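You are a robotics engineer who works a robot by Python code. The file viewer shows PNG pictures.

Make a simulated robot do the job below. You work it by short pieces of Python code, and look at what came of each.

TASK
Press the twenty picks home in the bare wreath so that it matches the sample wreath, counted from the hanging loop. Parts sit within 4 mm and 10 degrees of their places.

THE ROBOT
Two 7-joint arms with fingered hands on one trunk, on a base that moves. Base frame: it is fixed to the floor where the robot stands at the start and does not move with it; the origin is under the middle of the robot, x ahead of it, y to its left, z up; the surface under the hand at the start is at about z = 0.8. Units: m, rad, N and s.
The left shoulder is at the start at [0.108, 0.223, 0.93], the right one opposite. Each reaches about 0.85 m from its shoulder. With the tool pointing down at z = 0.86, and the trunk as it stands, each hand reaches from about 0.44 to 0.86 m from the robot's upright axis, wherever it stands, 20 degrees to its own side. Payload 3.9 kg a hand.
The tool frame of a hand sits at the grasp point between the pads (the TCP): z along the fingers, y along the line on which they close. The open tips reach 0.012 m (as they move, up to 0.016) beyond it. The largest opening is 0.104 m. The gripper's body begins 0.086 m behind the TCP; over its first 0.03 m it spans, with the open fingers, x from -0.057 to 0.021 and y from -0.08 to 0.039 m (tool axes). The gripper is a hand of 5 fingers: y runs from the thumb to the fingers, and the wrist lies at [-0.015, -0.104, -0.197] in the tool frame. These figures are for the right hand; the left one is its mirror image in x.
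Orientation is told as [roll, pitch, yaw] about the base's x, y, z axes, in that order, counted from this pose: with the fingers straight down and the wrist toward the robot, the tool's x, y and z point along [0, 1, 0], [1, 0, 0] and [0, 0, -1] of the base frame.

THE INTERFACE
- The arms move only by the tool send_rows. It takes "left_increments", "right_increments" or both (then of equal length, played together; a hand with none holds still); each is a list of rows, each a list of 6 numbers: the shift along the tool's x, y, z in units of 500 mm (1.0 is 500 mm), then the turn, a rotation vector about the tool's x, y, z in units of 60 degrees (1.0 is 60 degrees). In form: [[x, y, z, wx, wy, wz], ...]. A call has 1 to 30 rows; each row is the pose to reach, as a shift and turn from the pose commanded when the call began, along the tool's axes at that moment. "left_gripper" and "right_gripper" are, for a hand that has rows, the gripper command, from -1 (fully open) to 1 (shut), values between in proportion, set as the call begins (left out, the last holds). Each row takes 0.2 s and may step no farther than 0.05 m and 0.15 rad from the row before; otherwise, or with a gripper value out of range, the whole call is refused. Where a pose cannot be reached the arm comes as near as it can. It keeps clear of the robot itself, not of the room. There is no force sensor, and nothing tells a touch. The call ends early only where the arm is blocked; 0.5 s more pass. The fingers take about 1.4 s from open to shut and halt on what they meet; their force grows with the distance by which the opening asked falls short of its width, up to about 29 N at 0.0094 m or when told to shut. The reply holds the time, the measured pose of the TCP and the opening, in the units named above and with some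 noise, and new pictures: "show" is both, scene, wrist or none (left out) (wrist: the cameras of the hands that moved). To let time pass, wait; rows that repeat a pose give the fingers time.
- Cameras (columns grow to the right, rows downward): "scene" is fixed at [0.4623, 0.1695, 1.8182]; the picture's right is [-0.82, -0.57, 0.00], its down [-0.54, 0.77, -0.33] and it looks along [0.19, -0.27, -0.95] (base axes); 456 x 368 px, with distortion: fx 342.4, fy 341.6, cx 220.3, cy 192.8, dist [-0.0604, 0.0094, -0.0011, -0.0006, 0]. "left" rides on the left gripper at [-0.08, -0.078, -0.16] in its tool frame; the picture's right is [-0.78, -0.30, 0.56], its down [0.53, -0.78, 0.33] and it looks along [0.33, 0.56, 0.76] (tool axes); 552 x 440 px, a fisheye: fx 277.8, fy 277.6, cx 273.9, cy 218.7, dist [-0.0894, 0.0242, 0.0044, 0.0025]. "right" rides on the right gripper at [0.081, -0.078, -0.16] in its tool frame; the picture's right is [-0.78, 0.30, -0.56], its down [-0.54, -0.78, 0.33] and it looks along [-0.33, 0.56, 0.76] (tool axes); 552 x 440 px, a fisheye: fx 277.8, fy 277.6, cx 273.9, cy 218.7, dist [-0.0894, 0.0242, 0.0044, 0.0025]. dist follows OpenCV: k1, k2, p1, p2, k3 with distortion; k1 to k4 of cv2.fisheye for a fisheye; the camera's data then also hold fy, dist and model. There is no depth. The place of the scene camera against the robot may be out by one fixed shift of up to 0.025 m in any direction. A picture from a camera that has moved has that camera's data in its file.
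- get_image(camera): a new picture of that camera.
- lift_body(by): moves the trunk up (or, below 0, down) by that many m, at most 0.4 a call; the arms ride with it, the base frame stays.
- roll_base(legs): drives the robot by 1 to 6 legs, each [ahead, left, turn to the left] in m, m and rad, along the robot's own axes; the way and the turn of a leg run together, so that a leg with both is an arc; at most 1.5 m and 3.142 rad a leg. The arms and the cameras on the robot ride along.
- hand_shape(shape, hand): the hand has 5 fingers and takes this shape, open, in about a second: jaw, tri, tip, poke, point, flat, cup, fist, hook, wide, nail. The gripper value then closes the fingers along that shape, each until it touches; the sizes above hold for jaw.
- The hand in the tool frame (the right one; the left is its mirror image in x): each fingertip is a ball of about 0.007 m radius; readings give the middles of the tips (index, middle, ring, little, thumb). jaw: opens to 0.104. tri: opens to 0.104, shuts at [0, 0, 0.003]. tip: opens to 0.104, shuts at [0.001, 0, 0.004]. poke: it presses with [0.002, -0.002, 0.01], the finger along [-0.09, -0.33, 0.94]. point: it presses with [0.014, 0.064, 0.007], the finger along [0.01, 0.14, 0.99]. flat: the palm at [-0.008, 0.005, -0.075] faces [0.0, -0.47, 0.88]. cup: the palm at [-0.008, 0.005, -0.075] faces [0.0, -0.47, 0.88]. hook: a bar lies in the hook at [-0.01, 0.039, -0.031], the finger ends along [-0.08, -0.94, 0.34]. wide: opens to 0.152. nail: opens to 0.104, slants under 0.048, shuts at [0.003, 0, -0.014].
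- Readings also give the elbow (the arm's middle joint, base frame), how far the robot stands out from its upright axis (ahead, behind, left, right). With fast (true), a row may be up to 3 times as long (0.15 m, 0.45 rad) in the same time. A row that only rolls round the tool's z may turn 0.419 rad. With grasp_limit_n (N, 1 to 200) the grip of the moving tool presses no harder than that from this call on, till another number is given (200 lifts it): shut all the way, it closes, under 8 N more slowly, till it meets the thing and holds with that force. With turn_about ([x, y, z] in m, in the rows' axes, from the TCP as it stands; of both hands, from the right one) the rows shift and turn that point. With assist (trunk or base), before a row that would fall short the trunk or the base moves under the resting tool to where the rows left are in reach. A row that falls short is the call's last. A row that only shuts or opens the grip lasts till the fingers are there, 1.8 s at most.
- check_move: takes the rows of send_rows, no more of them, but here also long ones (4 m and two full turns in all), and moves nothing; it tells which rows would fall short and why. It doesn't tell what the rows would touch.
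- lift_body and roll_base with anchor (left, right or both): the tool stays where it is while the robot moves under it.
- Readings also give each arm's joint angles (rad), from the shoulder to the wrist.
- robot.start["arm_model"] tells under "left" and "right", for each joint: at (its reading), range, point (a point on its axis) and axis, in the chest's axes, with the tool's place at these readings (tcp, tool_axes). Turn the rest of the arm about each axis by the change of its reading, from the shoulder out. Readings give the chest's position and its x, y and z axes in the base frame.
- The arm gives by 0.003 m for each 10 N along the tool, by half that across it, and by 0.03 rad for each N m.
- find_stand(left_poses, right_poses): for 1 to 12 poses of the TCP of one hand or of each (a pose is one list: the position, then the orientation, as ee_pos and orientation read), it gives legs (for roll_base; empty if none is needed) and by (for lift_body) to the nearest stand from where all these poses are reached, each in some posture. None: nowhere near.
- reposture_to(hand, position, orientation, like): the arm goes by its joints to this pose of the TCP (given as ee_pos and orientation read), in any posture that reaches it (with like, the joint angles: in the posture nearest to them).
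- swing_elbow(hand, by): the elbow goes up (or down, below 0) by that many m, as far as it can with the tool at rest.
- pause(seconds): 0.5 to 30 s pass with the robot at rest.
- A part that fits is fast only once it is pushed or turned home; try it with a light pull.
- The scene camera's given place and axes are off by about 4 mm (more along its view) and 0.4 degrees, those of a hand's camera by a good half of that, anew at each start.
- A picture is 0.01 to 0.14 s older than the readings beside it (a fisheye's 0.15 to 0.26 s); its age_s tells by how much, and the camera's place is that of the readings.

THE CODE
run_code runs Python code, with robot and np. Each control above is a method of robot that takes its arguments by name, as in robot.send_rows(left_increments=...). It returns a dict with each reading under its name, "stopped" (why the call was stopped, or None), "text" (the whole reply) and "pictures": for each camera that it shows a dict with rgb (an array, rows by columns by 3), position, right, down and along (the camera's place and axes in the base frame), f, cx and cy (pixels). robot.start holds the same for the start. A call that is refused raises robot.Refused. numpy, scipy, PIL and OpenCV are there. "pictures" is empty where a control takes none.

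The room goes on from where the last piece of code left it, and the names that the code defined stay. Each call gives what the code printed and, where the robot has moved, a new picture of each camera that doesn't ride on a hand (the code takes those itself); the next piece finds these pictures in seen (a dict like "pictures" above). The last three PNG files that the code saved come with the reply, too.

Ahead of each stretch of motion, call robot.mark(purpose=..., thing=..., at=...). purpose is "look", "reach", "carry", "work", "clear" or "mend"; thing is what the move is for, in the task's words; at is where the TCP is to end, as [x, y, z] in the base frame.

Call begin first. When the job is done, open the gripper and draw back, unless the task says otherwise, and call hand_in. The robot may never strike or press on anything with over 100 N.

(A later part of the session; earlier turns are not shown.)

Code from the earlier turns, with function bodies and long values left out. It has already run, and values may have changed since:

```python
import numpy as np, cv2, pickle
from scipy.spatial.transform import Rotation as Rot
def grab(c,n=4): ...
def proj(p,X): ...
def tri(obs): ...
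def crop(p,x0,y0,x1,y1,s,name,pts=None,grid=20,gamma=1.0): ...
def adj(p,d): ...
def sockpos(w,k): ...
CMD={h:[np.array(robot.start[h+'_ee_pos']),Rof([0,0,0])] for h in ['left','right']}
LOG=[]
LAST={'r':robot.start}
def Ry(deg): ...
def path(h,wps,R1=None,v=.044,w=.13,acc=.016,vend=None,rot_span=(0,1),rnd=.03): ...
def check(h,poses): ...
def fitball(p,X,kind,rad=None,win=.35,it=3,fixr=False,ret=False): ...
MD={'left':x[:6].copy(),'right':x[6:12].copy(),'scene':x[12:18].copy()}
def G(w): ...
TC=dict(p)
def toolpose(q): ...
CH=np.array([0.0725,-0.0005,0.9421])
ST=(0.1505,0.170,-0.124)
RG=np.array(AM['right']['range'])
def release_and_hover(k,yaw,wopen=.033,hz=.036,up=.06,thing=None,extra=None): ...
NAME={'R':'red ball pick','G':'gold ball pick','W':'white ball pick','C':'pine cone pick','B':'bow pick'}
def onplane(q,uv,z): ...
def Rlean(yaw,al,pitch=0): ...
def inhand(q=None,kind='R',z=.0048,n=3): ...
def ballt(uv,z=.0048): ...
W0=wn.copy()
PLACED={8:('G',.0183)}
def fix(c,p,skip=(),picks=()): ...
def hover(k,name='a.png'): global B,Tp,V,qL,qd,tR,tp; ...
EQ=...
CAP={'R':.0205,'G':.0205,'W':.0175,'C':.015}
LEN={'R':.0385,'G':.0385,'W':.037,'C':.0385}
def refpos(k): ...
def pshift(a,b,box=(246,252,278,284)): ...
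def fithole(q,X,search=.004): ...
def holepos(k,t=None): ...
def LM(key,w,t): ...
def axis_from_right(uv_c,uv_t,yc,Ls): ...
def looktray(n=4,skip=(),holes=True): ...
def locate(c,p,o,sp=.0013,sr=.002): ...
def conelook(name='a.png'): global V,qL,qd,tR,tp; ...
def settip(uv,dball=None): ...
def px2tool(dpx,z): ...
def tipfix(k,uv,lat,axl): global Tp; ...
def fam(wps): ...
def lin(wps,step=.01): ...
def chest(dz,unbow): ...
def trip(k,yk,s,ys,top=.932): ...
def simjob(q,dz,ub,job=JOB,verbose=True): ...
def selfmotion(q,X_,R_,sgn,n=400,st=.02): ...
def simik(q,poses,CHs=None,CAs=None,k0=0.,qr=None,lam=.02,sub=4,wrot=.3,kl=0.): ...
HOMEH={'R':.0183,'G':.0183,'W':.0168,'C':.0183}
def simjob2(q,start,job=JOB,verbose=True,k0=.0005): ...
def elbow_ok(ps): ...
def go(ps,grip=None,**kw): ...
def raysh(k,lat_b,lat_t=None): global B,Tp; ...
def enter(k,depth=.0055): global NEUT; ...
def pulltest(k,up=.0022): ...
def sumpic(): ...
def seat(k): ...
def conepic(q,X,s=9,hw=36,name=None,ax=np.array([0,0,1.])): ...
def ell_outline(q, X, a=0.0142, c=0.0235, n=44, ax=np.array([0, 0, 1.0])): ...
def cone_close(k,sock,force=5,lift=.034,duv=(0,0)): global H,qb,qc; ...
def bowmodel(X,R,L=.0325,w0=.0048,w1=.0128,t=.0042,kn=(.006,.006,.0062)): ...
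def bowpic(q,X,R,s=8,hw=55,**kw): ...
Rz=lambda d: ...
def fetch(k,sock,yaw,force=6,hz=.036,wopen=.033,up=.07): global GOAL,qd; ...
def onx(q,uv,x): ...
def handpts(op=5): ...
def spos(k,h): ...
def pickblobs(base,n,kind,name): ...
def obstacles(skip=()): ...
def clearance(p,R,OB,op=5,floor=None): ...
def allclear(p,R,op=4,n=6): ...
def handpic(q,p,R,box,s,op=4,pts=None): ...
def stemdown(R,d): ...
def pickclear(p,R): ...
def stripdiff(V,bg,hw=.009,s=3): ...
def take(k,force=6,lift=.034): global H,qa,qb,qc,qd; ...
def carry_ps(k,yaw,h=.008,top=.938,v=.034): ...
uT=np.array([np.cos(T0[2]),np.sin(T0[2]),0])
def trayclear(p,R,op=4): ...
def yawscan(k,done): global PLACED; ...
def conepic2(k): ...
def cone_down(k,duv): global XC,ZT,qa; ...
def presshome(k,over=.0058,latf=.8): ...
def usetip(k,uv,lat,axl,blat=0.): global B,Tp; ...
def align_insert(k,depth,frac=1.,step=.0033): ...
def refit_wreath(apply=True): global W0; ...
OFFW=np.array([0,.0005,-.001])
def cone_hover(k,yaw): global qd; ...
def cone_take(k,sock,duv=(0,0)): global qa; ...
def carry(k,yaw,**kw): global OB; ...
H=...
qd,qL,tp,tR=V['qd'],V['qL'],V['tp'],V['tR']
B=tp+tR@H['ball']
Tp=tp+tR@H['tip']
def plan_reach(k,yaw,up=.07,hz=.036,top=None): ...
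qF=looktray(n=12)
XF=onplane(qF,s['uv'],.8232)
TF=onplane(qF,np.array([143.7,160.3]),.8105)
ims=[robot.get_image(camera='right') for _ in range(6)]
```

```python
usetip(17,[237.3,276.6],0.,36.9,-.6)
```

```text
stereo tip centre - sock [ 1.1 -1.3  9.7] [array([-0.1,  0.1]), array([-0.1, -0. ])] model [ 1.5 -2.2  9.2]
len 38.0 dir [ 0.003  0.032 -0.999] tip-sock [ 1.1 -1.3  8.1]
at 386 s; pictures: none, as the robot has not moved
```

```python
def align_insert(k,depth,frac=1.,step=.0033,force=6):
    S=sockpos(W0,k);c,R=CMD['right'];Tw=tp+tR@H['tip'];a_=tR@(H['tip']-H['ball']);a_/=np.linalg.norm(a_);cr=np.cross(a_,[0,0,-1.])*frac
    R2=Rot.from_rotvec(cr).as_matrix()@R if np.linalg.norm(cr)>.015 else R
    h=(Tw-S)[2];a=c+R@H['tip']-R2@H['tip']-np.r_[(Tw-S)[:2],0]
    robot.mark(purpose='work',thing=f"press the {NAME[H['kind']]} home in socket {k}",at=(a-[0,0,h+.02]).tolist())
    z0=max(0,min(.003,h-.005));n=int(np.ceil((h+depth-z0)/step));zs=list(np.linspace(z0,h+depth,n+1))
    if np.linalg.norm((Tw-S)[:2])>.0025:zs=[z0*.3]+[z0+.001]+zs[1:]
    return go([(a-[0,0,z],R2) for z in zs],grasp_limit_n=5 if H['kind']=='C' else force)
seat(17)
```

```text
px [260.41 265.4 ] shift [ 0.3  0.9 -0.3] stereo-model [-0.9 -0.   1.3]
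n 6 0.2 13 0.14 tool-cmd [ 0.6 -0.7 -1.8] tip-sock [-0.4  1.1 -5.5] head-sock [-0.3  1.1 32.5]
strip +x is world [ 0.85  0.53 -0.  ]
ENTER True shift 1.0 give -0.3 depth 5.5
px [260.76 264.94] shift [-0.   0.4 -0.2] stereo-model [-2.5 -0.1  3.6]
n 5 0.19 12 0.13 tool-cmd [ 1.2 -0.8  3.3] tip-sock [  0.9   0.5 -20.3] head-sock [ 0.9  0.4 17.7]
strip +x is world [0.85 0.53 0.  ]
PRESS True give 5.0 h 17.7 w 0.022
px [259.88 265.14] shift [ 0.4 -0.3  0.4] stereo-model [-1.4 -0.   2. ]
n 5 0.09 12 0.13 tool-cmd [ 1.4 -1.  -3.6] tip-sock [  0.4   0.2 -20.9] head-sock [ 0.5  0.2 17.1]
strip +x is world [ 0.85  0.53 -0.  ]
PULL True give -2.0 h 17.1 w 0.0216
at 390 s; pictures: scene, a.png
```

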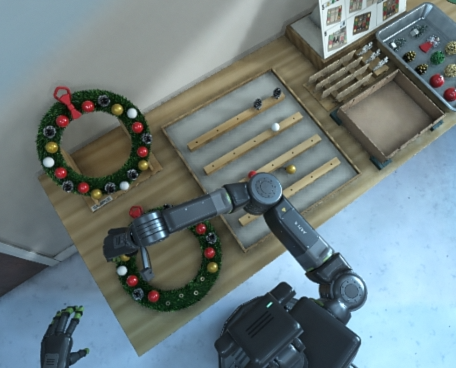

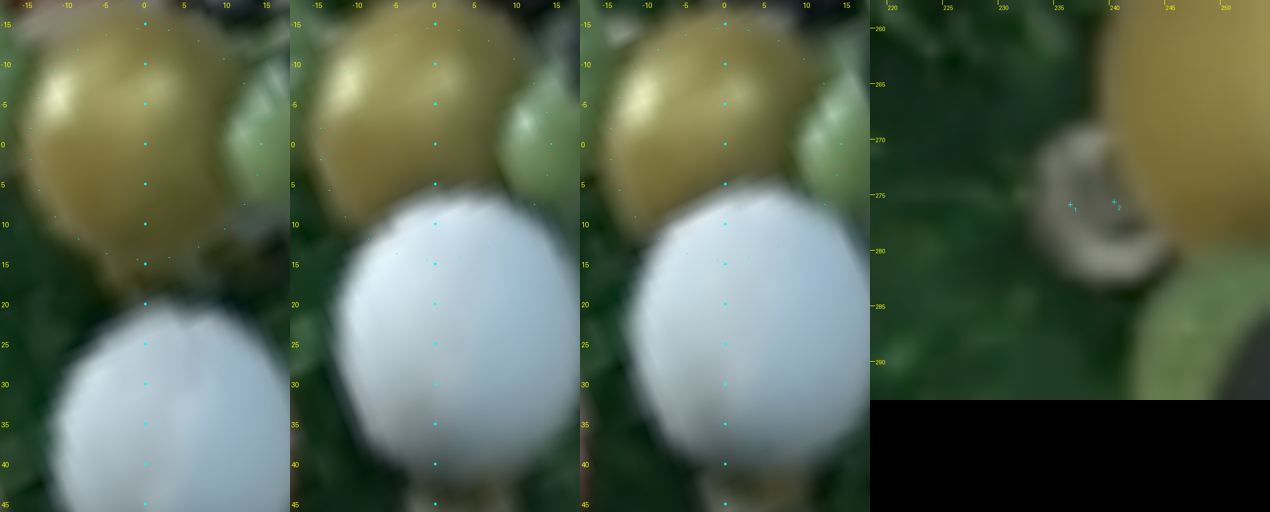

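```python
k=(1,1)
release_and_hover(k,5,wopen=.033,hz=.036,up=.08);qd=looktray(n=6);print(list(qd['o']),round(qd['rms'],2),(qd['e']*1e3).round(1),LAST['r']['right_joint angles'],LAST['r']['right_elbow']);refit_wreath()
qL=fix('left',grab('left',8))
for j in sorted(PLACED):
    if PLACED[j][0] in 'RGW':
        X=sockpos(W0,j)+[0,0,HOMEH[PLACED[j][0]]];s=fitball(qL,X,PLACED[j][0],fixr=True)
        if s:
            d=s['d'];P=qL['position'];t=((X-P)[:2]@d[:2])/(d[:2]@d[:2]);print(j,PLACED[j][0],s['n'],'h',round((P+d*t-sockpos(W0,j))[2]*1e3,1))
crop(qL,300,60,552,230,5,'a.png',gamma=.8)
```

```text
[('p', (1, 1)), ('h', (0, 1)), ('h', (1, 2)), ('h', (0, 2)), ('h', (1, 0)), ('h', (1, 3)), ('h', (0, 0)), ('h', (2, 0)), ('h', (1, 4)), ('h', (3, 0))] 0.1 [-0.   1.3  1.3  0.3 -0.7  0. ] [2.046, 1.356, -1.143, 2.023, 1.538, -1.466, 0.468] [0.2792, -0.3917, 0.9453]
15 shift mm [-0.2  0.2] deg 0.04 rms 0.16
15 shift mm [0. 0.] deg 0.0 rms 0.16
1 R 67 h 18.3
3 G 74 h 18.1
4 W 51 h 17.8
5 R 80 h 18.5
7 R 66 h 18.3
8 G 71 h 18.0
13 R 69 h 18.5
15 R 79 h 18.5
16 W 60 h 17.1
17 G 57 h 18.3
at 395 s; pictures: scene, a.png
```

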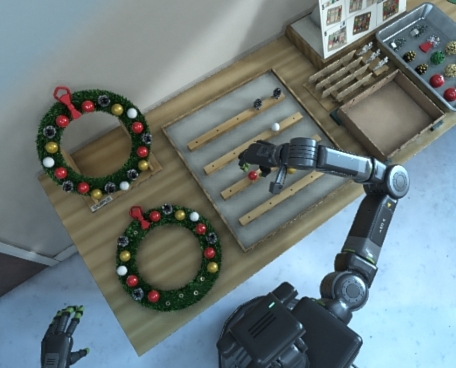

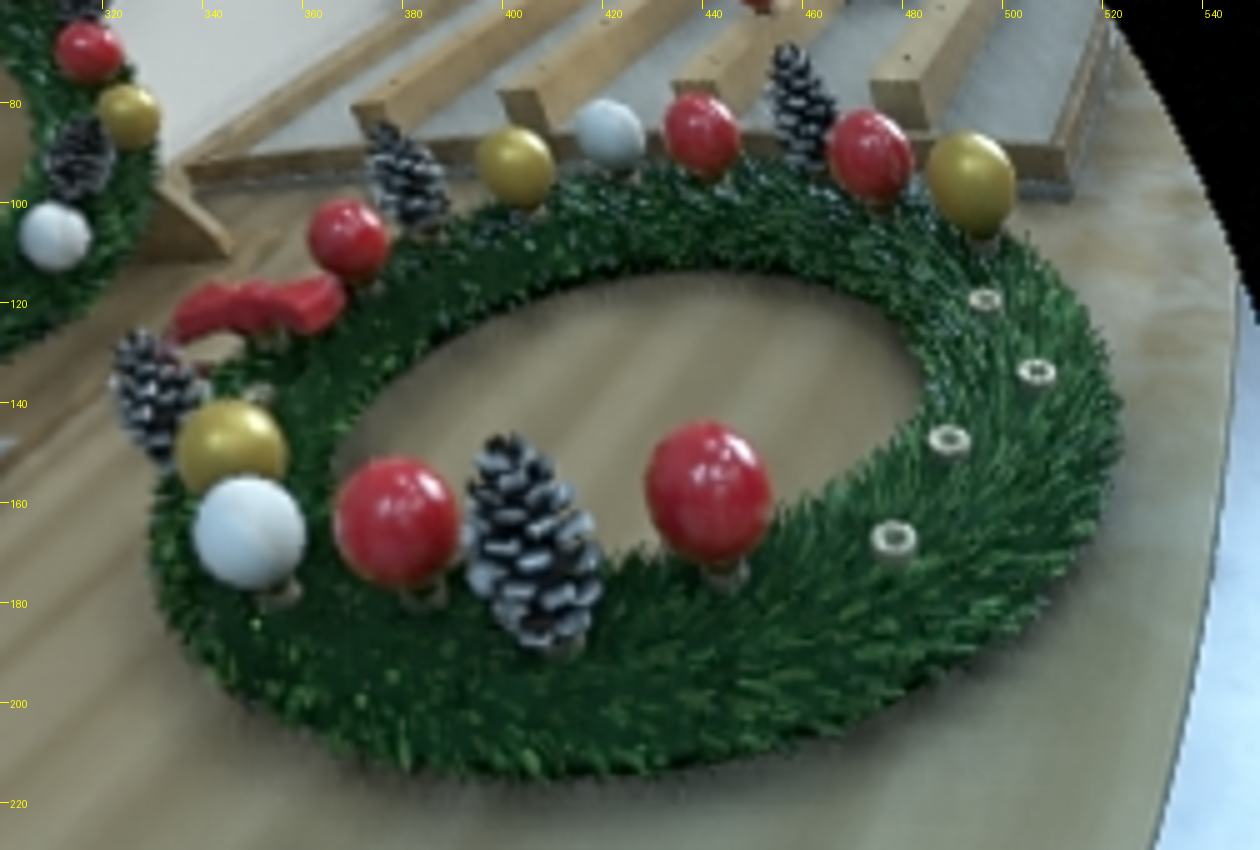

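```python
print(np.array(LAST['r']['right_fingertips'])[[0,1,4]]*1e3)
EQ['R']=np.array([.0008,.0002,.0065]);EQ['G']=EQ['R'].copy();GOAL=[19];take((1,1),force=3.5)
```

```text
[[  9.   24.8   3.4]
 [ -7.8  23.9   4.1]
 [ -0.3 -24.8   2.8]]
open px [260.4 268.7] n 9 err [-0.7 -0.7 -0.1] z pnp/cmd/read [np.float64(6.3), np.float64(6.8), np.float64(6.2)]
closed 0.0239 [ 19.2  19.9 -20.1]
lifted 0.0238 [ 19.2  20.3 -20.1]
closed px [261.8 267. ] lifted px [261.9 267.3] dist 0.1993
tip px if straight [237.7 275.8] [-0.5854  1.0286  6.4344]
at 398 s; pictures: scene, a.png
```

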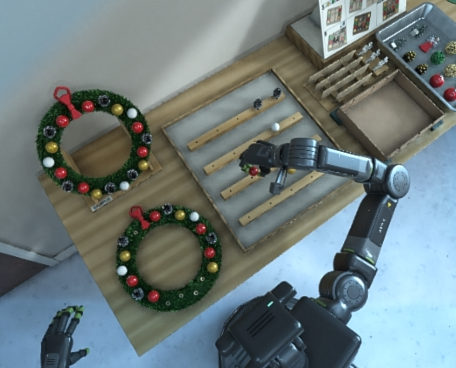

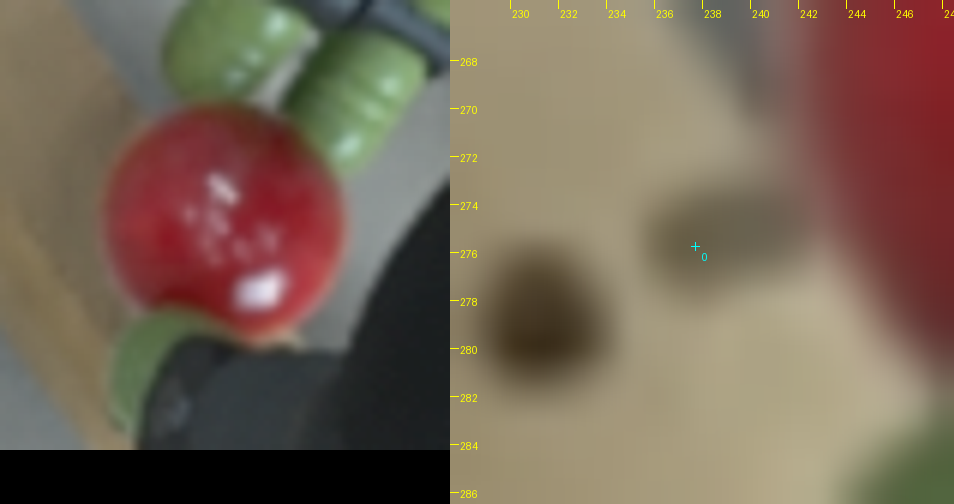

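```python
settip([237.6,275.7]);carry(19,-2,top=.94);hover(19)
```

```text
tip-head [ 0.8 -0.6 38.5]
room 22 index pick18 24 pick2
[2.189, 0.185, -1.433, 1.375, 1.178, -1.511, 1.086] [0.5392, -0.1479, 1.0083] 0.0236
px [261.79 267.28] shift [ 0.1 -0.   0. ] stereo-model [-1.1  1.2  2.3]
n 4 0.14 13 0.14 tool-cmd [ 1.5 -0.2 -1.9] tip-sock [ 1.5 -0.7  7.1] head-sock [ 1.4 -0.7 45.6]
strip +x is world [0.87 0.5  0.  ]
at 403 s; pictures: scene, a.png
```

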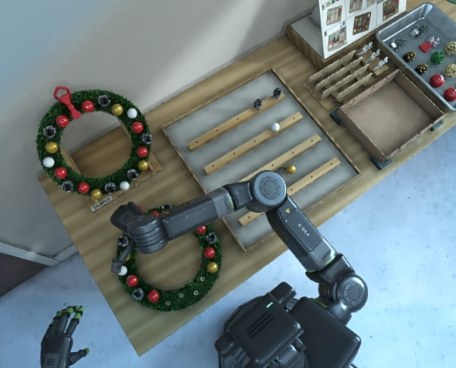

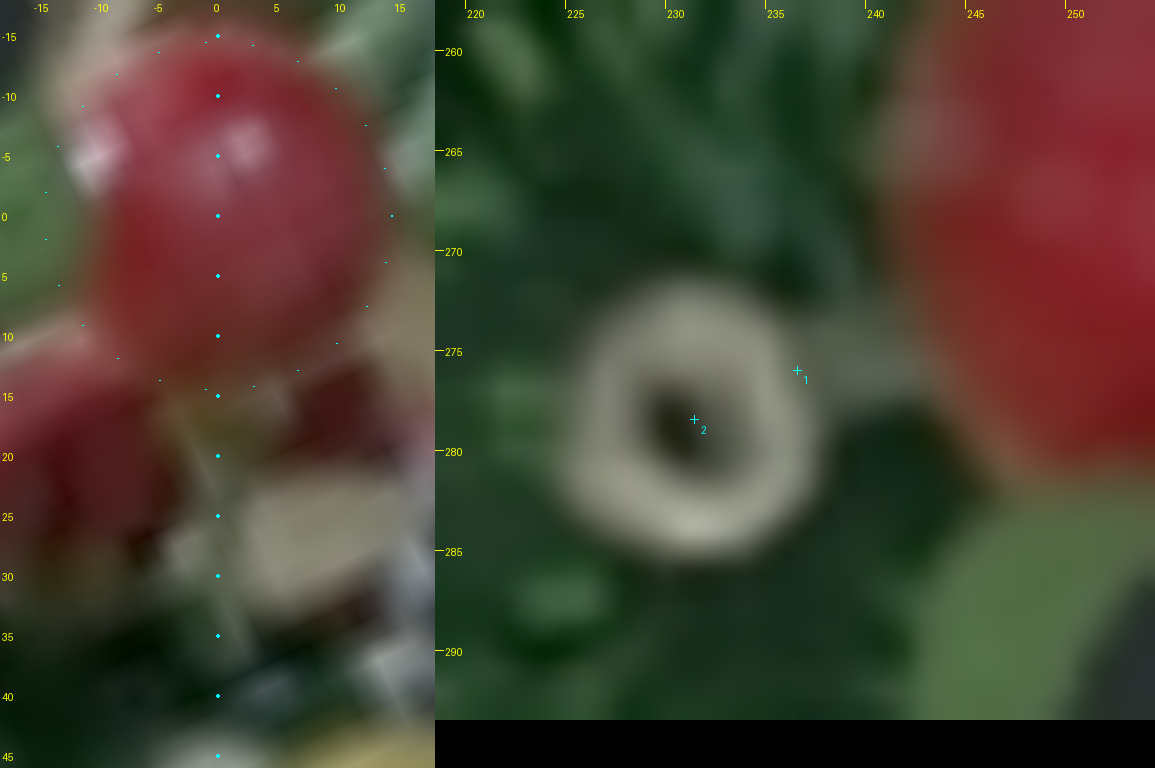

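```python
def rayup(k,dz):
    global B,Tp
    for key in ('ball','tip'):
        Xw=tp+tR@H[key];d=Xw-qd['position'];H[key]=H[key]+tR.T@d*(dz/d[2])
    B=tp+tR@H['ball'];Tp=tp+tR@H['tip'];print('tip-sock',((Tp-sockpos(W0,k))*1e3).round(1))
rayup(19,.0008);seat(19)
```

```text
tip-sock [ 1.2 -0.4  7.9]
px [262.24 267.9 ] shift [-0.5 -0.3 -0.1] stereo-model [-0.8  0.8  1.6]
n 4 0.16 14 0.14 tool-cmd [ 1.  -0.6 -0.5] tip-sock [-0.6 -0.9 -4. ] head-sock [-0.8 -0.7 34.5]
strip +x is world [0.87 0.49 0.  ]
ENTER True shift 0.5 give 1.4 depth 4.0
px [262.95 267.23] shift [-0.2  0.6 -0.4] stereo-model [-4.2  4.4  8.4]
n 5 0.23 13 0.14 tool-cmd [ 1.1 -0.5  3.6] tip-sock [  0.7  -0.3 -20.9] head-sock [ 0.4 -0.2 17.6]
strip +x is world [0.87 0.5  0.01]
PRESS True give 4.8 h 17.6 w 0.0216
px [262.67 267.93] shift [-0.1 -0.5  0.2] stereo-model [-3.3  3.6  6.8]
n 4 0.13 13 0.14 tool-cmd [ 1.  -0.4 -1.8] tip-sock [  0.   -0.3 -20. ] head-sock [-0.1 -0.1 18.5]
strip +x is world [0.87 0.5  0.  ]
PULL True give -0.7 h 18.5 w 0.0221
at 407 s; pictures: scene, a.png
```

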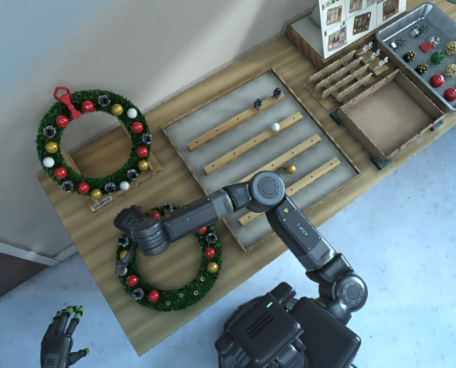

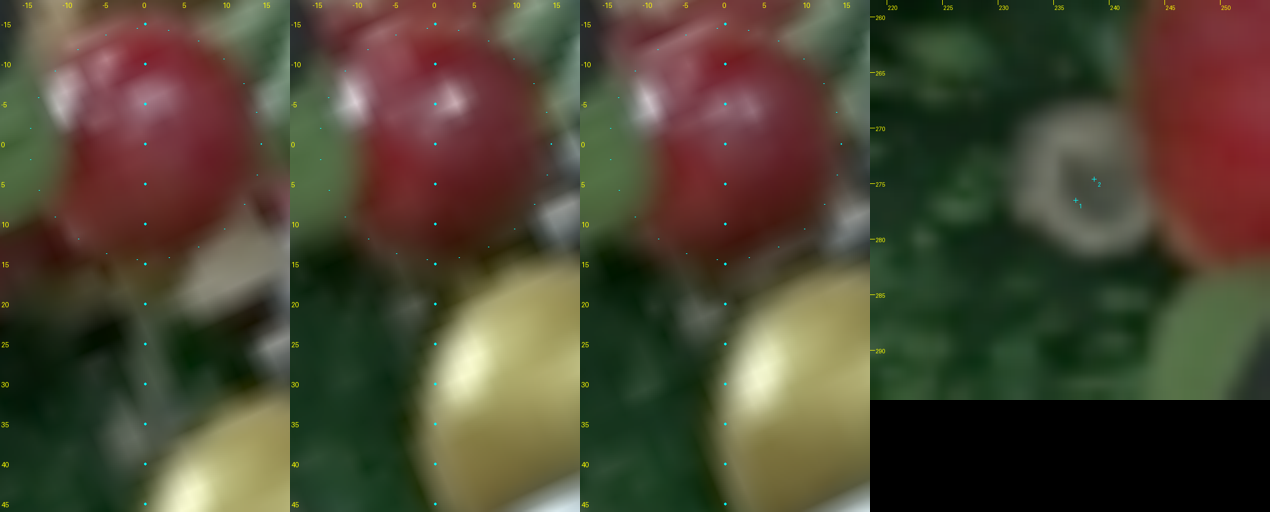

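```python
for i in (114,115,118,120,138,141,143):
    R=LOG[i][2];print(i,LOG[i][1].round(3),'down in tool',(R.T@[0,0,-1]).round(2),'yaw of y',round(np.degrees(np.arctan2(R[1,1],R[0,1]))))
print(RG.round(2),LAST['r']['right_joint angles'],ST,CH)
dF=(TF-XF)/np.linalg.norm(TF-XF);print(dF)
OB=obstacles();q0=np.array(LAST['r']['right_joint angles']);c,Rc=CMD['right']
for yaw,al in [(-76,-34),(-66,-34),(-56,-34),(-76,-28),(104,40),(95,40),(85,40),(75,40)]:
    R=Rlean(yaw,al);p=XF-R@EQ['G'];ps=path('right',[np.r_[c[:2],.93],np.r_[(p-R[:,2]*.05)[:2],.93],p-R[:,2]*.04,p],R,rot_span=(.12,.85))
    o=simik(q0,ps,k0=.0005,sub=4,kl=.03);E=np.array([a[2] for a in o]);m=E[:,0]>.3
    print(yaw,al,len(ps),'stem',(R.T@dF).round(2),'clr',trayclear(p,R,4),'err',round(max(a[1] for a in o)*1e3,1),o[-1][0].round(2),o[-1][2].round(3),round(E[m,2].min(),3),check('right',ps[:30])[:50].replace('\n',' '))
```

```text
114 [0.895 0.033 0.819] down in tool [ 0.79 -0.03  0.61] yaw of y 52
115 [0.895 0.033 0.819] down in tool [ 0.79 -0.03  0.61] yaw of y 52
118 [0.711 0.231 0.884] down in tool [-0.43 -0.47  0.77] yaw of y -21
120 [0.711 0.231 0.847] down in tool [-0.43 -0.47  0.77] yaw of y -21
138 [0.675 0.133 0.82 ] down in tool [-0.54 -0.    0.84] yaw of y 11
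141 [0.638 0.233 0.882] down in tool [ 0.61 -0.02  0.8 ] yaw of y 34
143 [0.637 0.233 0.848] down in tool [ 0.59 -0.01  0.81] yaw of y 34
[[-1.15  2.97]
 [-0.4   2.57]
 [-2.57  2.57]
 [ 0.03  2.51]
 [-2.86  2.86]
 [-2.01  2.01]
 [-3.    3.  ]] [2.138, 0.197, -1.449, 1.419, 1.134, -1.492, 1.121] (0.1505, 0.17, -0.124) [ 0.0725 -0.0005  0.9421]
[ 0.9084  0.224  -0.353 ]
-76 -34 19 stem [0.58 0.   0.82] clr (np.float64(3.3), np.str_('middle'), 'felt') err 0.0 [ 2.09  1.91 -1.46  2.46  0.99 -1.4   1.96] [ 0.103 -0.366  0.916] 0.976 every row is in reach right fingertips at the last
-66 -34 19 stem [0.57 0.16 0.81] clr (np.float64(3.3), np.str_('index'), 'rack1') err 0.0 [ 2.09  1.98 -1.46  2.4   1.09 -1.22  1.72] [ 0.082 -0.356  0.913] 0.979 every row is in reach right fingertips at the last
-56 -34 19 stem [0.53 0.32 0.78] clr (np.float64(0.9), np.str_('index'), 'rack1') err 0.0 [ 2.07  2.02 -1.45  2.33  1.25 -1.07  1.45] [ 0.07  -0.35   0.914] 0.972 every row is in reach right fingertips at the last
-76 -28 19 stem [0.66 0.   0.75] clr (np.float64(4.3), np.str_('middle'), 'felt') err 0.0 [ 2.12  1.82 -1.44  2.42  1.03 -1.53  1.91] [ 0.129 -0.376  0.92 ] 0.985 every row is in reach right fingertips at the last
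104 40 23 stem [-0.49 -0.    0.87] clr (np.float64(-1.3), np.str_('index'), 'rack0') err 0.0 [ 1.84  1.76 -1.31  1.69  2.48 -1.47 -2.22] [ 0.148 -0.381  0.938] 0.958 every row is in reach right fingertips at the last
95 40 21 stem [-0.48  0.14  0.86] clr (np.float64(0.8), np.str_('index'), 'rack0') err 0.0 [ 1.92  1.83 -1.38  1.79  2.43 -1.34 -2.08] [ 0.127 -0.375  0.933] 0.965 every row is in reach right fingertips at the last
85 40 20 stem [-0.45  0.3   0.84] clr (np.float64(3.3), np.str_('index'), 'felt') err 0.0 [ 2.    1.89 -1.43  1.9   2.34 -1.2  -1.9 ] [ 0.108 -0.368  0.925] 0.966 every row is in reach right fingertips at the last
75 40 19 stem [-0.4   0.45  0.8 ] clr (np.float64(3.3), np.str_('index'), 'felt') err 0.0 [ 2.07  1.94 -1.47  2.01  2.2  -1.09 -1.68] [ 0.093 -0.362  0.917] 0.967 every row is in reach right fingertips at the last
at 407 s; pictures: scene
```

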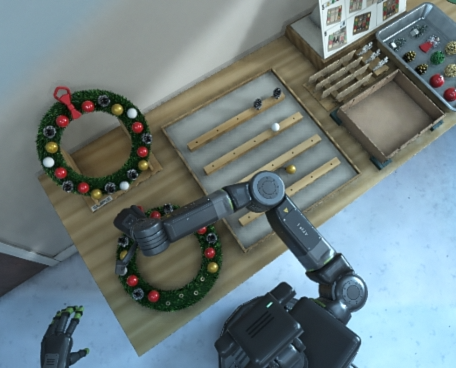

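```python
S12=sockpos(W0,12);print(S12)
ob=obstacles(skip=(12,));m=np.array([n.startswith(('pick','bow','sample')) for n in ob[1]]);ob2=(ob[0][m],ob[1][m]);ob3=(ob[0][~m],ob[1][~m])
def simgrasp(yaw,al,pitch=0):
    R=Rlean(yaw,al,pitch);p=XF-R@EQ['G'];ps=path('right',[np.r_[c[:2],.93],np.r_[(p-R[:,2]*.05)[:2],.93],p-R[:,2]*.04,p],R,rot_span=(.12,.85))
    return p,R,simik(q0,ps,k0=.0005,sub=4,kl=.03)[-1][0]
for (yaw,al),ys in [((-76,-34),range(20,121,15)),((93,39),range(-80,21,15))]:
    p,R,qg=simgrasp(yaw,al);d=R.T@dF
    for y in ys:
        Ri=stemdown(Ry(y),d);pi_=S12+[0,0,.0183]-Ri@EQ['G']
        # turn through yaw 0
        Rm_=Ry((yaw+y)/2);pm=np.r_[(p[:2]+pi_[:2])/2,.93]
        ps=lin([(p,R),(np.r_[p[:2],.93],R),(pm,Rm_),(np.r_[pi_[:2],.93],Ri),(pi_,Ri)],.03)
        o=simik(qg,ps,k0=.0005,sub=4,kl=.03);E=np.array([a[2] for a in o]);mm=E[:,0]>.3;Q=np.array([a[0] for a in o])
        a=clearance(pi_,Ri,ob2,op=5)[0];b=clearance(pi_,Ri,ob3,op=5)[0]
        print(yaw,y,'clr',round(a[0]*1e3),a[1],a[2],'ring',round(b[0]*1e3,1),b[1],'err',round(max(a[1] for a in o)*1e3,1),o[-1][0].round(2),'elb',round(E[mm,2].min(),3),'marg',np.minimum(Q-RG[:,0],RG[:,1]-Q).min(0).round(2).min())
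```

```text
[0.5971 0.2216 0.8283]
-76 20 clr -3 middle pick13 ring 9.6 index err 0.0 [ 2.57 -0.23 -1.69  1.77  1.42 -1.67  1.27] elb 0.982 marg 0.03
-76 35 clr -1 middle pick13 ring 8.7 index err 0.0 [ 2.49 -0.12 -1.63  1.92  1.27 -1.59  1.12] elb 0.978 marg 0.07
-76 50 clr 2 middle pick13 ring 8.9 index err 0.0 [ 2.39 -0.   -1.57  2.05  1.14 -1.5   0.92] elb 0.977 marg 0.08
-76 65 clr 8 middle pick13 ring 10.2 index err 0.0 [ 2.26  0.12 -1.49  2.13  1.06 -1.4   0.66] elb 0.976 marg 0.08
-76 80 clr 14 middle pick13 ring 11.1 index err 0.0 [ 2.11  0.23 -1.39  2.17  1.06 -1.28  0.33] elb 0.972 marg 0.08
-76 95 clr 20 middle pick13 ring 12.0 index err 0.0 [ 1.98  0.31 -1.28  2.15  1.19 -1.16 -0.06] elb 0.951 marg 0.08
-76 110 clr 24 thumb pick13 ring 12.4 index err 0.0 [ 1.86  0.35 -1.18  2.09  1.4  -1.11 -0.49] elb 0.916 marg 0.08
93 -80 clr 21 index pick13 ring 5.3 middle err 20.6 [ 2.97 -0.28 -1.98  1.82  2.07 -1.27  3.  ] elb 0.955 marg 0.0
93 -65 clr 15 index pick13 ring 4.5 middle err 5.0 [ 2.51 -0.06 -1.64  1.94  1.56 -1.68  3.  ] elb 0.956 marg 0.0
93 -50 clr 8 index pick13 ring 4.6 middle err 0.0 [ 2.34  0.05 -1.53  2.04  1.36 -1.7   2.89] elb 0.956 marg 0.11
93 -35 clr 2 index pick13 ring 4.8 middle err 0.0 [ 2.22  0.16 -1.45  2.1   1.25 -1.64  2.6 ] elb 0.956 marg 0.27
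93 -20 clr -3 index pick13 ring 4.7 middle err 0.0 [ 2.14  0.26 -1.41  2.12  1.22 -1.5   2.29] elb 0.956 marg 0.32
93 -5 clr -8 index pick13 ring 4.5 middle err 0.0 [ 2.1   0.34 -1.39  2.09  1.28 -1.33  1.95] elb 0.957 marg 0.37
93 10 clr -9 index pick13 ring 4.9 middle err 0.0 [ 2.07  0.38 -1.38  2.01  1.41 -1.19  1.58] elb 0.956 marg 0.41
at 407 s; pictures: none, as the robot has not moved
```

```python
RGp=Rlean(-73,-34);pG=XF-RGp@EQ['G'];hv=pG-RGp[:,2]*.030+[0,0,.008];c,Rc=CMD['right']
ps=path('right',[np.r_[c[:2],.93],np.r_[(pG-RGp[:,2]*.06)[:2],.925],hv],RGp,rnd=[.03,.04],rot_span=(.12,.88));ps=[(c.copy(),Rc.copy())]+ps
OB=obstacles();L_=lin(ps,.01);print(len(ps),min(clearance(p_,R_,OB,op=5)[0] for p_,R_ in L_[4:]),min(trayclear(p_,R_,5) for p_,R_ in L_[-25:]),trayclear(pG,RGp,5))
robot.mark(purpose='mend',thing='fallen gold pick',at=pG.tolist())
r=go(ps,G(.033),grasp_limit_n=12);print(r['right_joint angles'],r['right_elbow'],r['right_grip_width'],np.array(r['right_fingertips'])[[0,1,4]]*1e3)
qd=looktray(n=8);print(list(qd['o']),round(qd['rms'],2),(qd['e']*1e3).round(1));refit_wreath()
s=fitball(qd,XF,'G');print(s['uv'],s['n'],onplane(qd,s['uv'],.8232),tri([(qd,s['uv']),(qF,fitball(qF,XF,'G')['uv'])]))
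def heights():
    qL=fix('left',grab('left',8));out={}
    for j in sorted(PLACED):
        if PLACED[j][0] in 'RGW':
            X=sockpos(W0,j)+[0,0,HOMEH[PLACED[j][0]]];s=fitball(qL,X,PLACED[j][0],fixr=True)
            if s:
                d=s['d'];P=qL['position'];t=((X-P)[:2]@d[:2])/(d[:2]@d[:2]);out[j]=(PLACED[j][0],s['n'],round(float((P+d*t-sockpos(W0,j))[2]*1e3),1))
    print(out);return qL
qL=heights();crop(qd,0,0,552,440,2,'a.png',gamma=.8,pts=proj(qd,[XF,TF]));crop(qL,310,90,410,190,9,'b.png',gamma=.8,pts=proj(qL,[sockpos(W0,19)+[0,0,.0183]]))
```

```text
19 (np.float64(0.02626624904693802), np.str_('middle'), np.str_('pick19')) (np.float64(23.3), np.str_('thumb'), 'rack0') (np.float64(3.3), np.str_('middle'), 'felt')
[2.203, 1.951, -1.342, 2.438, 1.169, -1.466, 1.787] [0.0939, -0.3625, 0.8973] 0.0324 [[  6.9  23.8   4.1]
 [ -8.8  23.8   3.9]
 [  0.  -23.8   3.4]]
[('p', (2, 3)), ('h', (0, 1)), ('h', (2, 4)), ('h', (1, 2)), ('h', (2, 1)), ('h', (3, 1)), ('h', (0, 2)), ('h', (2, 2)), ('h', (1, 0)), ('h', (3, 2)), ('h', (1, 3)), ('h', (0, 0)), ('h', (1, 1)), ('h', (2, 0))] 0.12 [ 1.4 -0.5  0.5  0.6 -0.4 -0.9]
15 shift mm [-0.6 -0.4] deg -0.23 rms 0.13
15 shift mm [-0. -0.] deg -0.0 rms 0.13
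[239.8648 278.1606] 68 [ 0.5267 -0.3272  0.8232] (array([ 0.527 , -0.3275,  0.8221]), [array([-0., -0.]), array([-0.,  0.])])
{1: ('R', 69, 18.3), 3: ('G', 74, 18.2), 4: ('W', 57, 17.8), 5: ('R', 62, 18.4), 7: ('R', 68, 18.4), 8: ('G', 65, 18.0), 13: ('R', 75, 18.6), 15: ('R', 74, 18.3), 16: ('W', 47, 17.3), 17: ('G', 58, 18.2), 19: ('R', 52, 19.9)}
at 413 s; pictures: scene, a.png, b.png
```

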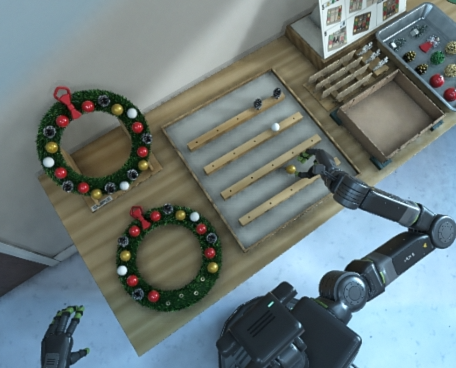

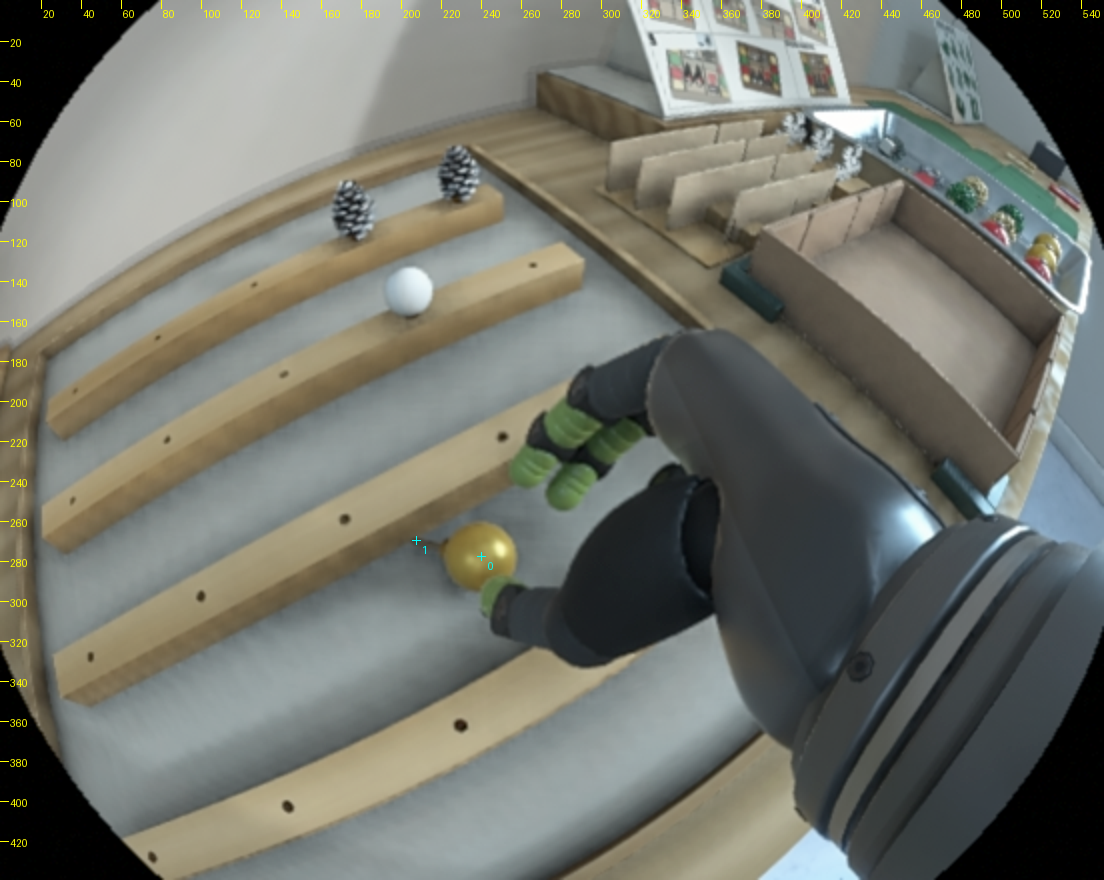

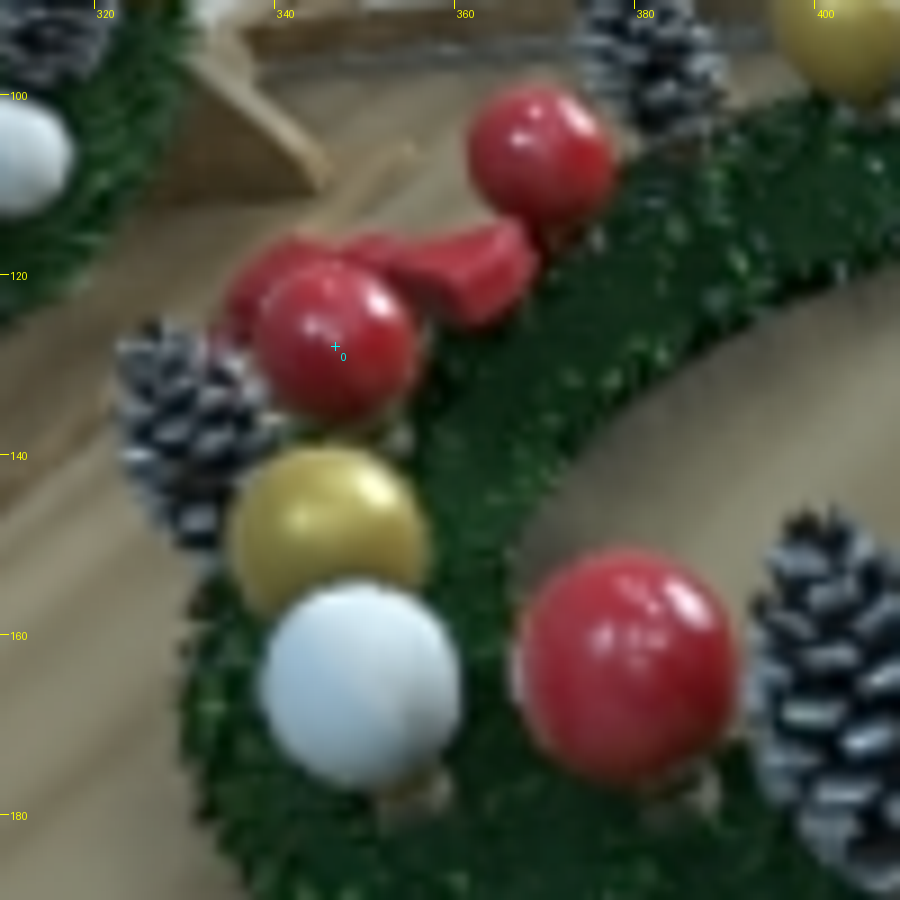

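```python
XF=tri([(qd,s['uv']),(qF,fitball(qF,XF,'G')['uv'])])[0];XF=onplane(qd,s['uv'],.8223);qH=qd
tp,tR=toolpose(qd);c,R=CMD['right'];EQg=np.array([.0001,.0001,.0065]);d=XF-tp-tR@EQg;print('tool-cmd',((tp-c)*1e3).round(1),'read-cmd',((np.array(LAST['r']['right_ee_pos'])-c)*1e3).round(1),d)
tgt=c+d;r=go(path('right',[tgt-R[:,2]*.014+[0,0,.002],tgt],rnd=.01))
qa=looktray(n=8);tp,tR=toolpose(qa);sa=fitball(qa,XF,'G');X2,res=tri([(qa,sa['uv']),(qF,fitball(qF,XF,'G')['uv']),(qH,s['uv'])])
print(len(qa['o']),round(qa['rms'],2),sa['uv'],sa['n'],X2,res,'ball in tool',(tR.T@(X2-tp)*1e3).round(1),(tR.T@(onplane(qa,sa['uv'],.8223)-tp)*1e3).round(1),'size dist',.0145/np.sin(sa['al']),np.linalg.norm(X2-qa['position']))
print('tool-cmd',((tp-CMD['right'][0])*1e3).round(1),'read-cmd',((np.array(r['right_ee_pos'])-CMD['right'][0])*1e3).round(1),np.array(r['right_fingertips'])[[0,1,4]]*1e3)
crop(qa,205,220,305,320,9,'a.png',gamma=.7,grid=10,pts=proj(qa,[XF,TF]))
```

```text
tool-cmd [-0.6 -0.5 -1.1] read-cmd [-0.1  0.5  0.3] [ 0.0176  0.0059 -0.0323]
12 0.13 [259.1775 269.5878] 72 [ 0.5271 -0.3275  0.822 ] [array([0.1, 0. ]), array([ 0., -0.]), array([-0.1, -0. ])] ball in tool [-0.1 -0.9  8.1] [ 0.1 -1.   7.9] size dist 0.19790661675839832 0.19944815599631718
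tool-cmd [-0.9 -1.7  0.1] read-cmd [ 0.4 -0.   0.6] [[  6.9  23.8   4.1]
 [ -8.8  23.8   3.9]
 [  0.  -23.8   3.4]]
at 414 s; pictures: scene, a.png
```

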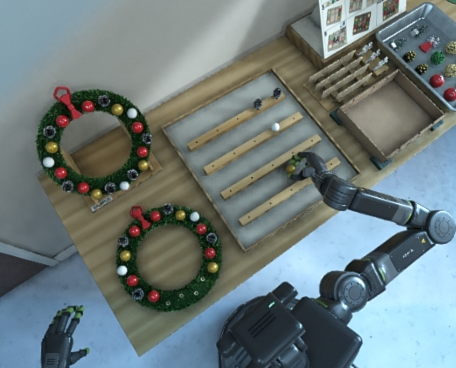

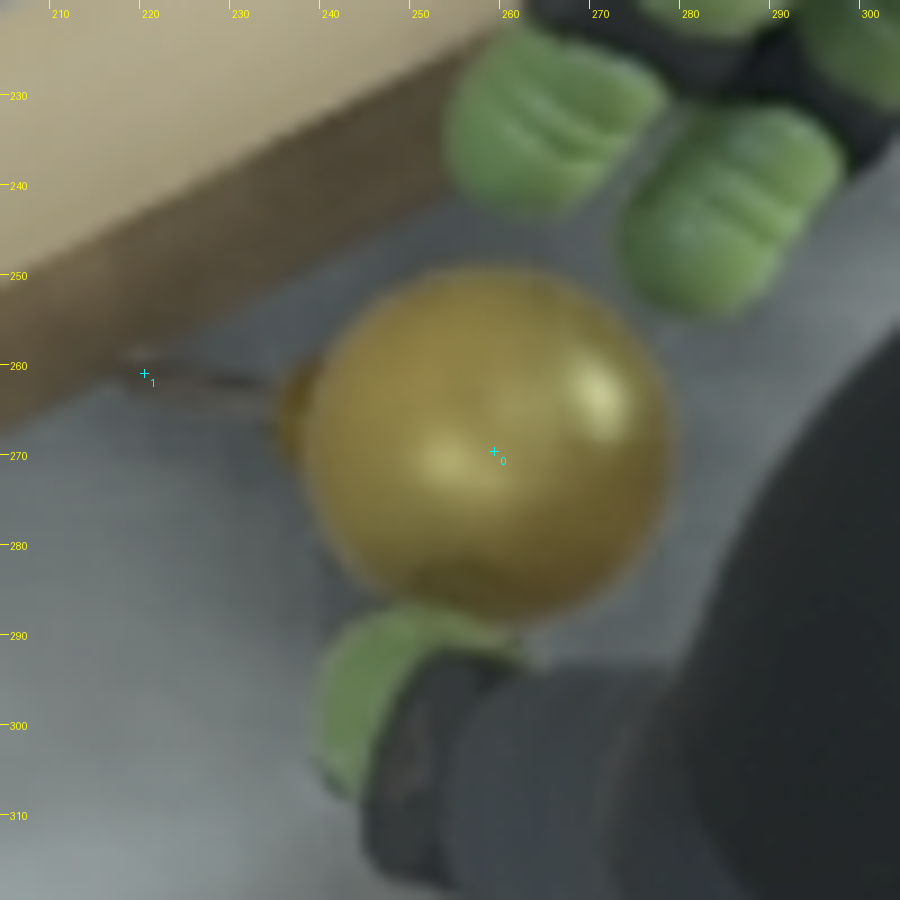

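```python
c,R=CMD['right'];e=np.array([0.0,-.0012,.0015]);c1=c+R@e
go([(c1,R)]);qa=looktray(n=6);tp,tR=toolpose(qa);sa=fitball(qa,XF,'G');bt=tR.T@(onplane(qa,sa['uv'],.8222)-tp);print('open',sa['uv'].round(1),(bt*1e3).round(1),round(.0145/np.sin(sa['al']),4))
assert 5.6e-3<bt[2]<7.3e-3 and 259.8<sa['uv'][0]<261.9
r=go([(c1,R),(c1,R)],G(CAP['G']),grasp_limit_n=3.5);qb=looktray();sb=inhand(qb,'G')[0];print('closed',r['right_grip_width'],np.array(r['right_fingertips'])[[0,1,4]]*1e3,sb['uv'].round(1),round(.0145/np.sin(sb['al']),4))
crop(qb,205,220,305,320,9,'a.png',gamma=.7,grid=10)
```

```text
open [261.  268.5] [-0.2 -0.3  6.3] 0.1969
closed 0.0232 [[  8.4  18.7   4. ]
 [ -8.9  19.9   4.1]
 [  0.4 -19.1   3.3]] [262.  267.2] 0.1951
at 415 s; pictures: scene, a.png
```

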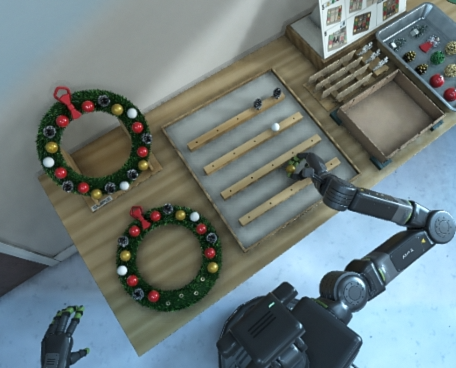

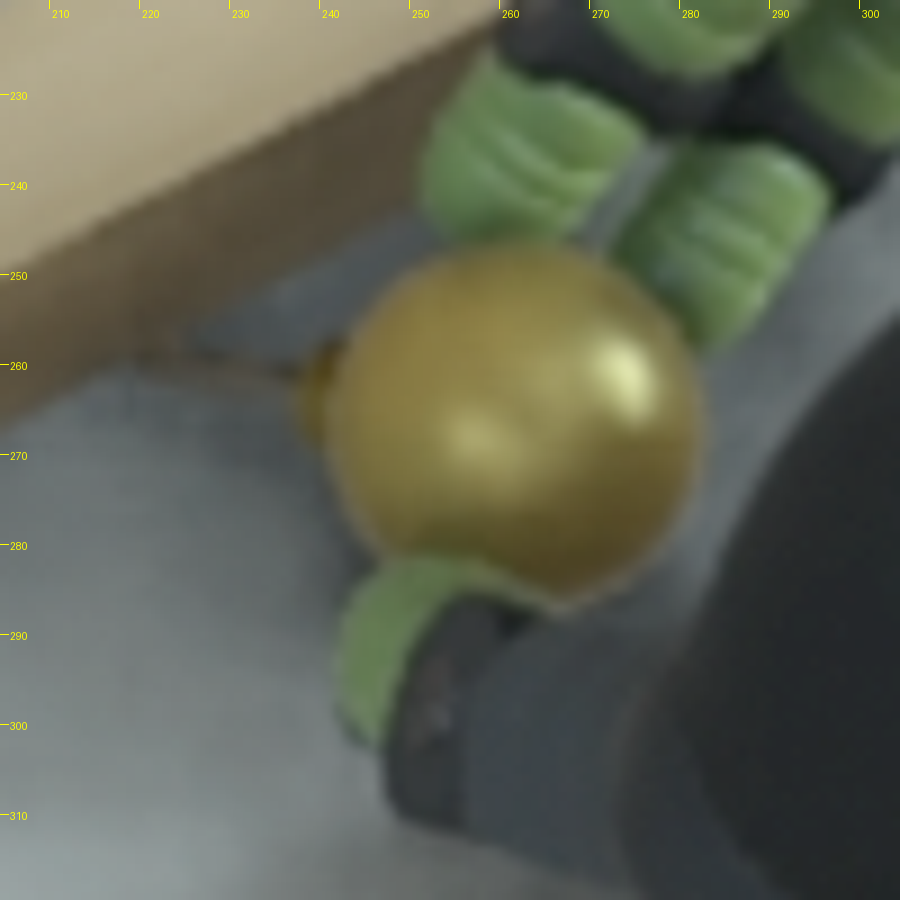

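```python
c,R=CMD['right'];robot.mark(purpose='mend',thing='fallen gold pick to socket 12',at=(sockpos(W0,12)+[0,0,.024]).tolist())
r=go([(c+np.array([0,0,.036])*f-uT*.003*min(1,f*3),R) for f in [.1,.27,.5,.76,1]]);qc=looktray(n=10);sc=inhand(qc,'G')[0]
print(r['right_grip_width'],np.array(r['right_fingertips'])[[0,1,4]]*1e3,sc['uv'].round(1),round(.0145/np.sin(sc['al']),4))
tc=adj(TC,MD['right']);bl=ballt(sc['uv'],.0063);dT=R.T@dF;print(bl,dT,proj(tc,bl+dT*.0369))
crop(qc,208,245,258,280,22,'a.png',gamma=.7,grid=2,pts=proj(tc,[bl+dT*.0369,bl+dT*.018]))
```

```text
0.0233 [[  8.5  18.6   3.7]
 [ -8.9  19.9   4.1]
 [  0.4 -19.1   3.3]] [262.4 267.3] 0.1986
[-0.0009  0.0012  0.0063] [0.5771 0.0514 0.815 ] [[221.6931 259.2406]]
at 417 s; pictures: scene, a.png
```

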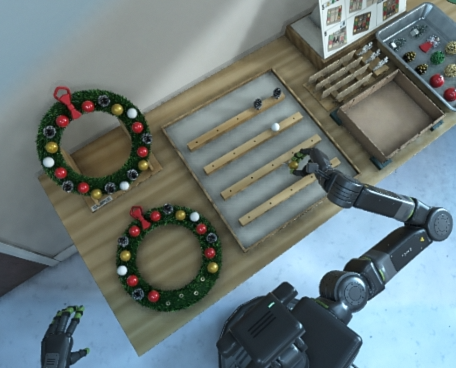

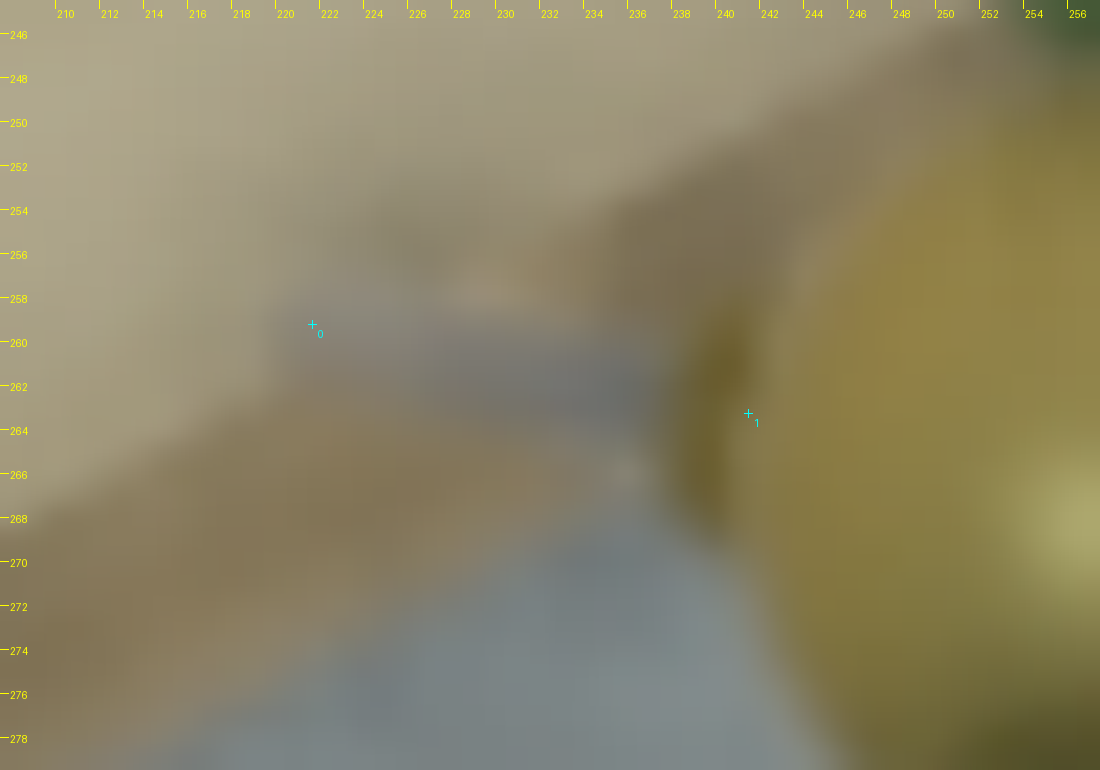

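```python
H=dict(kind='G',ball=bl.copy());H['tip']=bl+dT*LEN['G'];S=sockpos(W0,12);Ri=stemdown(Ry(74),dT);c,R=CMD['right']
tgt=S+[0,0,.009]-Ri@H['tip']-OFFW
ps=path('right',[np.r_[c[:2],.932],np.r_[tgt[:2],.932],tgt],Ri,v=.034,acc=.009,rnd=[.035,.035],rot_span=(.04,.9));OB=obstacles();L_=lin([tuple(CMD['right'])]+ps,.01)
o=simik(LAST['r']['right_joint angles'],ps,k0=.0005,sub=4,kl=.03);Q=np.array([a[0] for a in o])
a=min(clearance(p_,R_,OB,op=1)[0] for p_,R_ in L_);b=min(pickclear(p_,R_) for p_,R_ in L_[:-6]);print(len(ps),a,b,Q[-1].round(2),abs(np.diff(Q,axis=0)).max(0).round(2),elbow_ok(ps),np.minimum(Q-RG[:,0],RG[:,1]-Q).min(0).round(2))
assert a[0]>.008 and b[0]>.007 and len(ps)<=30
r=go(ps);print(r['right_joint angles'],r['right_elbow'],r['right_grip_width']);hover(12)
```

```text
27 (np.float64(0.02697255116982422), np.str_('middle'), np.str_('pick13')) (np.float64(0.027257016390122964), np.str_('pick6')) [ 2.29  0.17 -1.42  2.1   1.2  -1.33  0.43] [0.03 0.1  0.06 0.08 0.06 0.05 0.13] 0.9871773486091473 [0.61 0.57 1.15 0.   1.53 0.43 1.17]
Traceback (most recent call last):
  File "code219", line 7, in <module>
    r=go(ps);print(r['right_joint angles'],r['right_elbow'],r['right_grip_width']);hover(12)
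  File "code109", line 6, in go
    if not t.startswith('every row'): raise RuntimeError(t)
                                      ^^^^^^^^^^^^^^^^^^^^^
RuntimeError: right hand would fall short: row 8, 9, 10, 11, 12, 13, 14, 15, 16, 17, 18, 19, 20, 21, 22, 23, 24 (row 8: joint 4 at its end (1 is at the shoulder); short by 0.024 m and 0.105 rad; another posture of the arm reaches the last pose; with assist the robot looks for a place from which the rows are in reach)
right fingertips at the last pose, as now bent (base frame): [[0.594, 0.24, 0.872], [0.607, 0.238, 0.882], [0.577, 0.223, 0.947], [0.583, 0.221, 0.958], [0.588, 0.201, 0.88]]
at 417 s; pictures: scene
```

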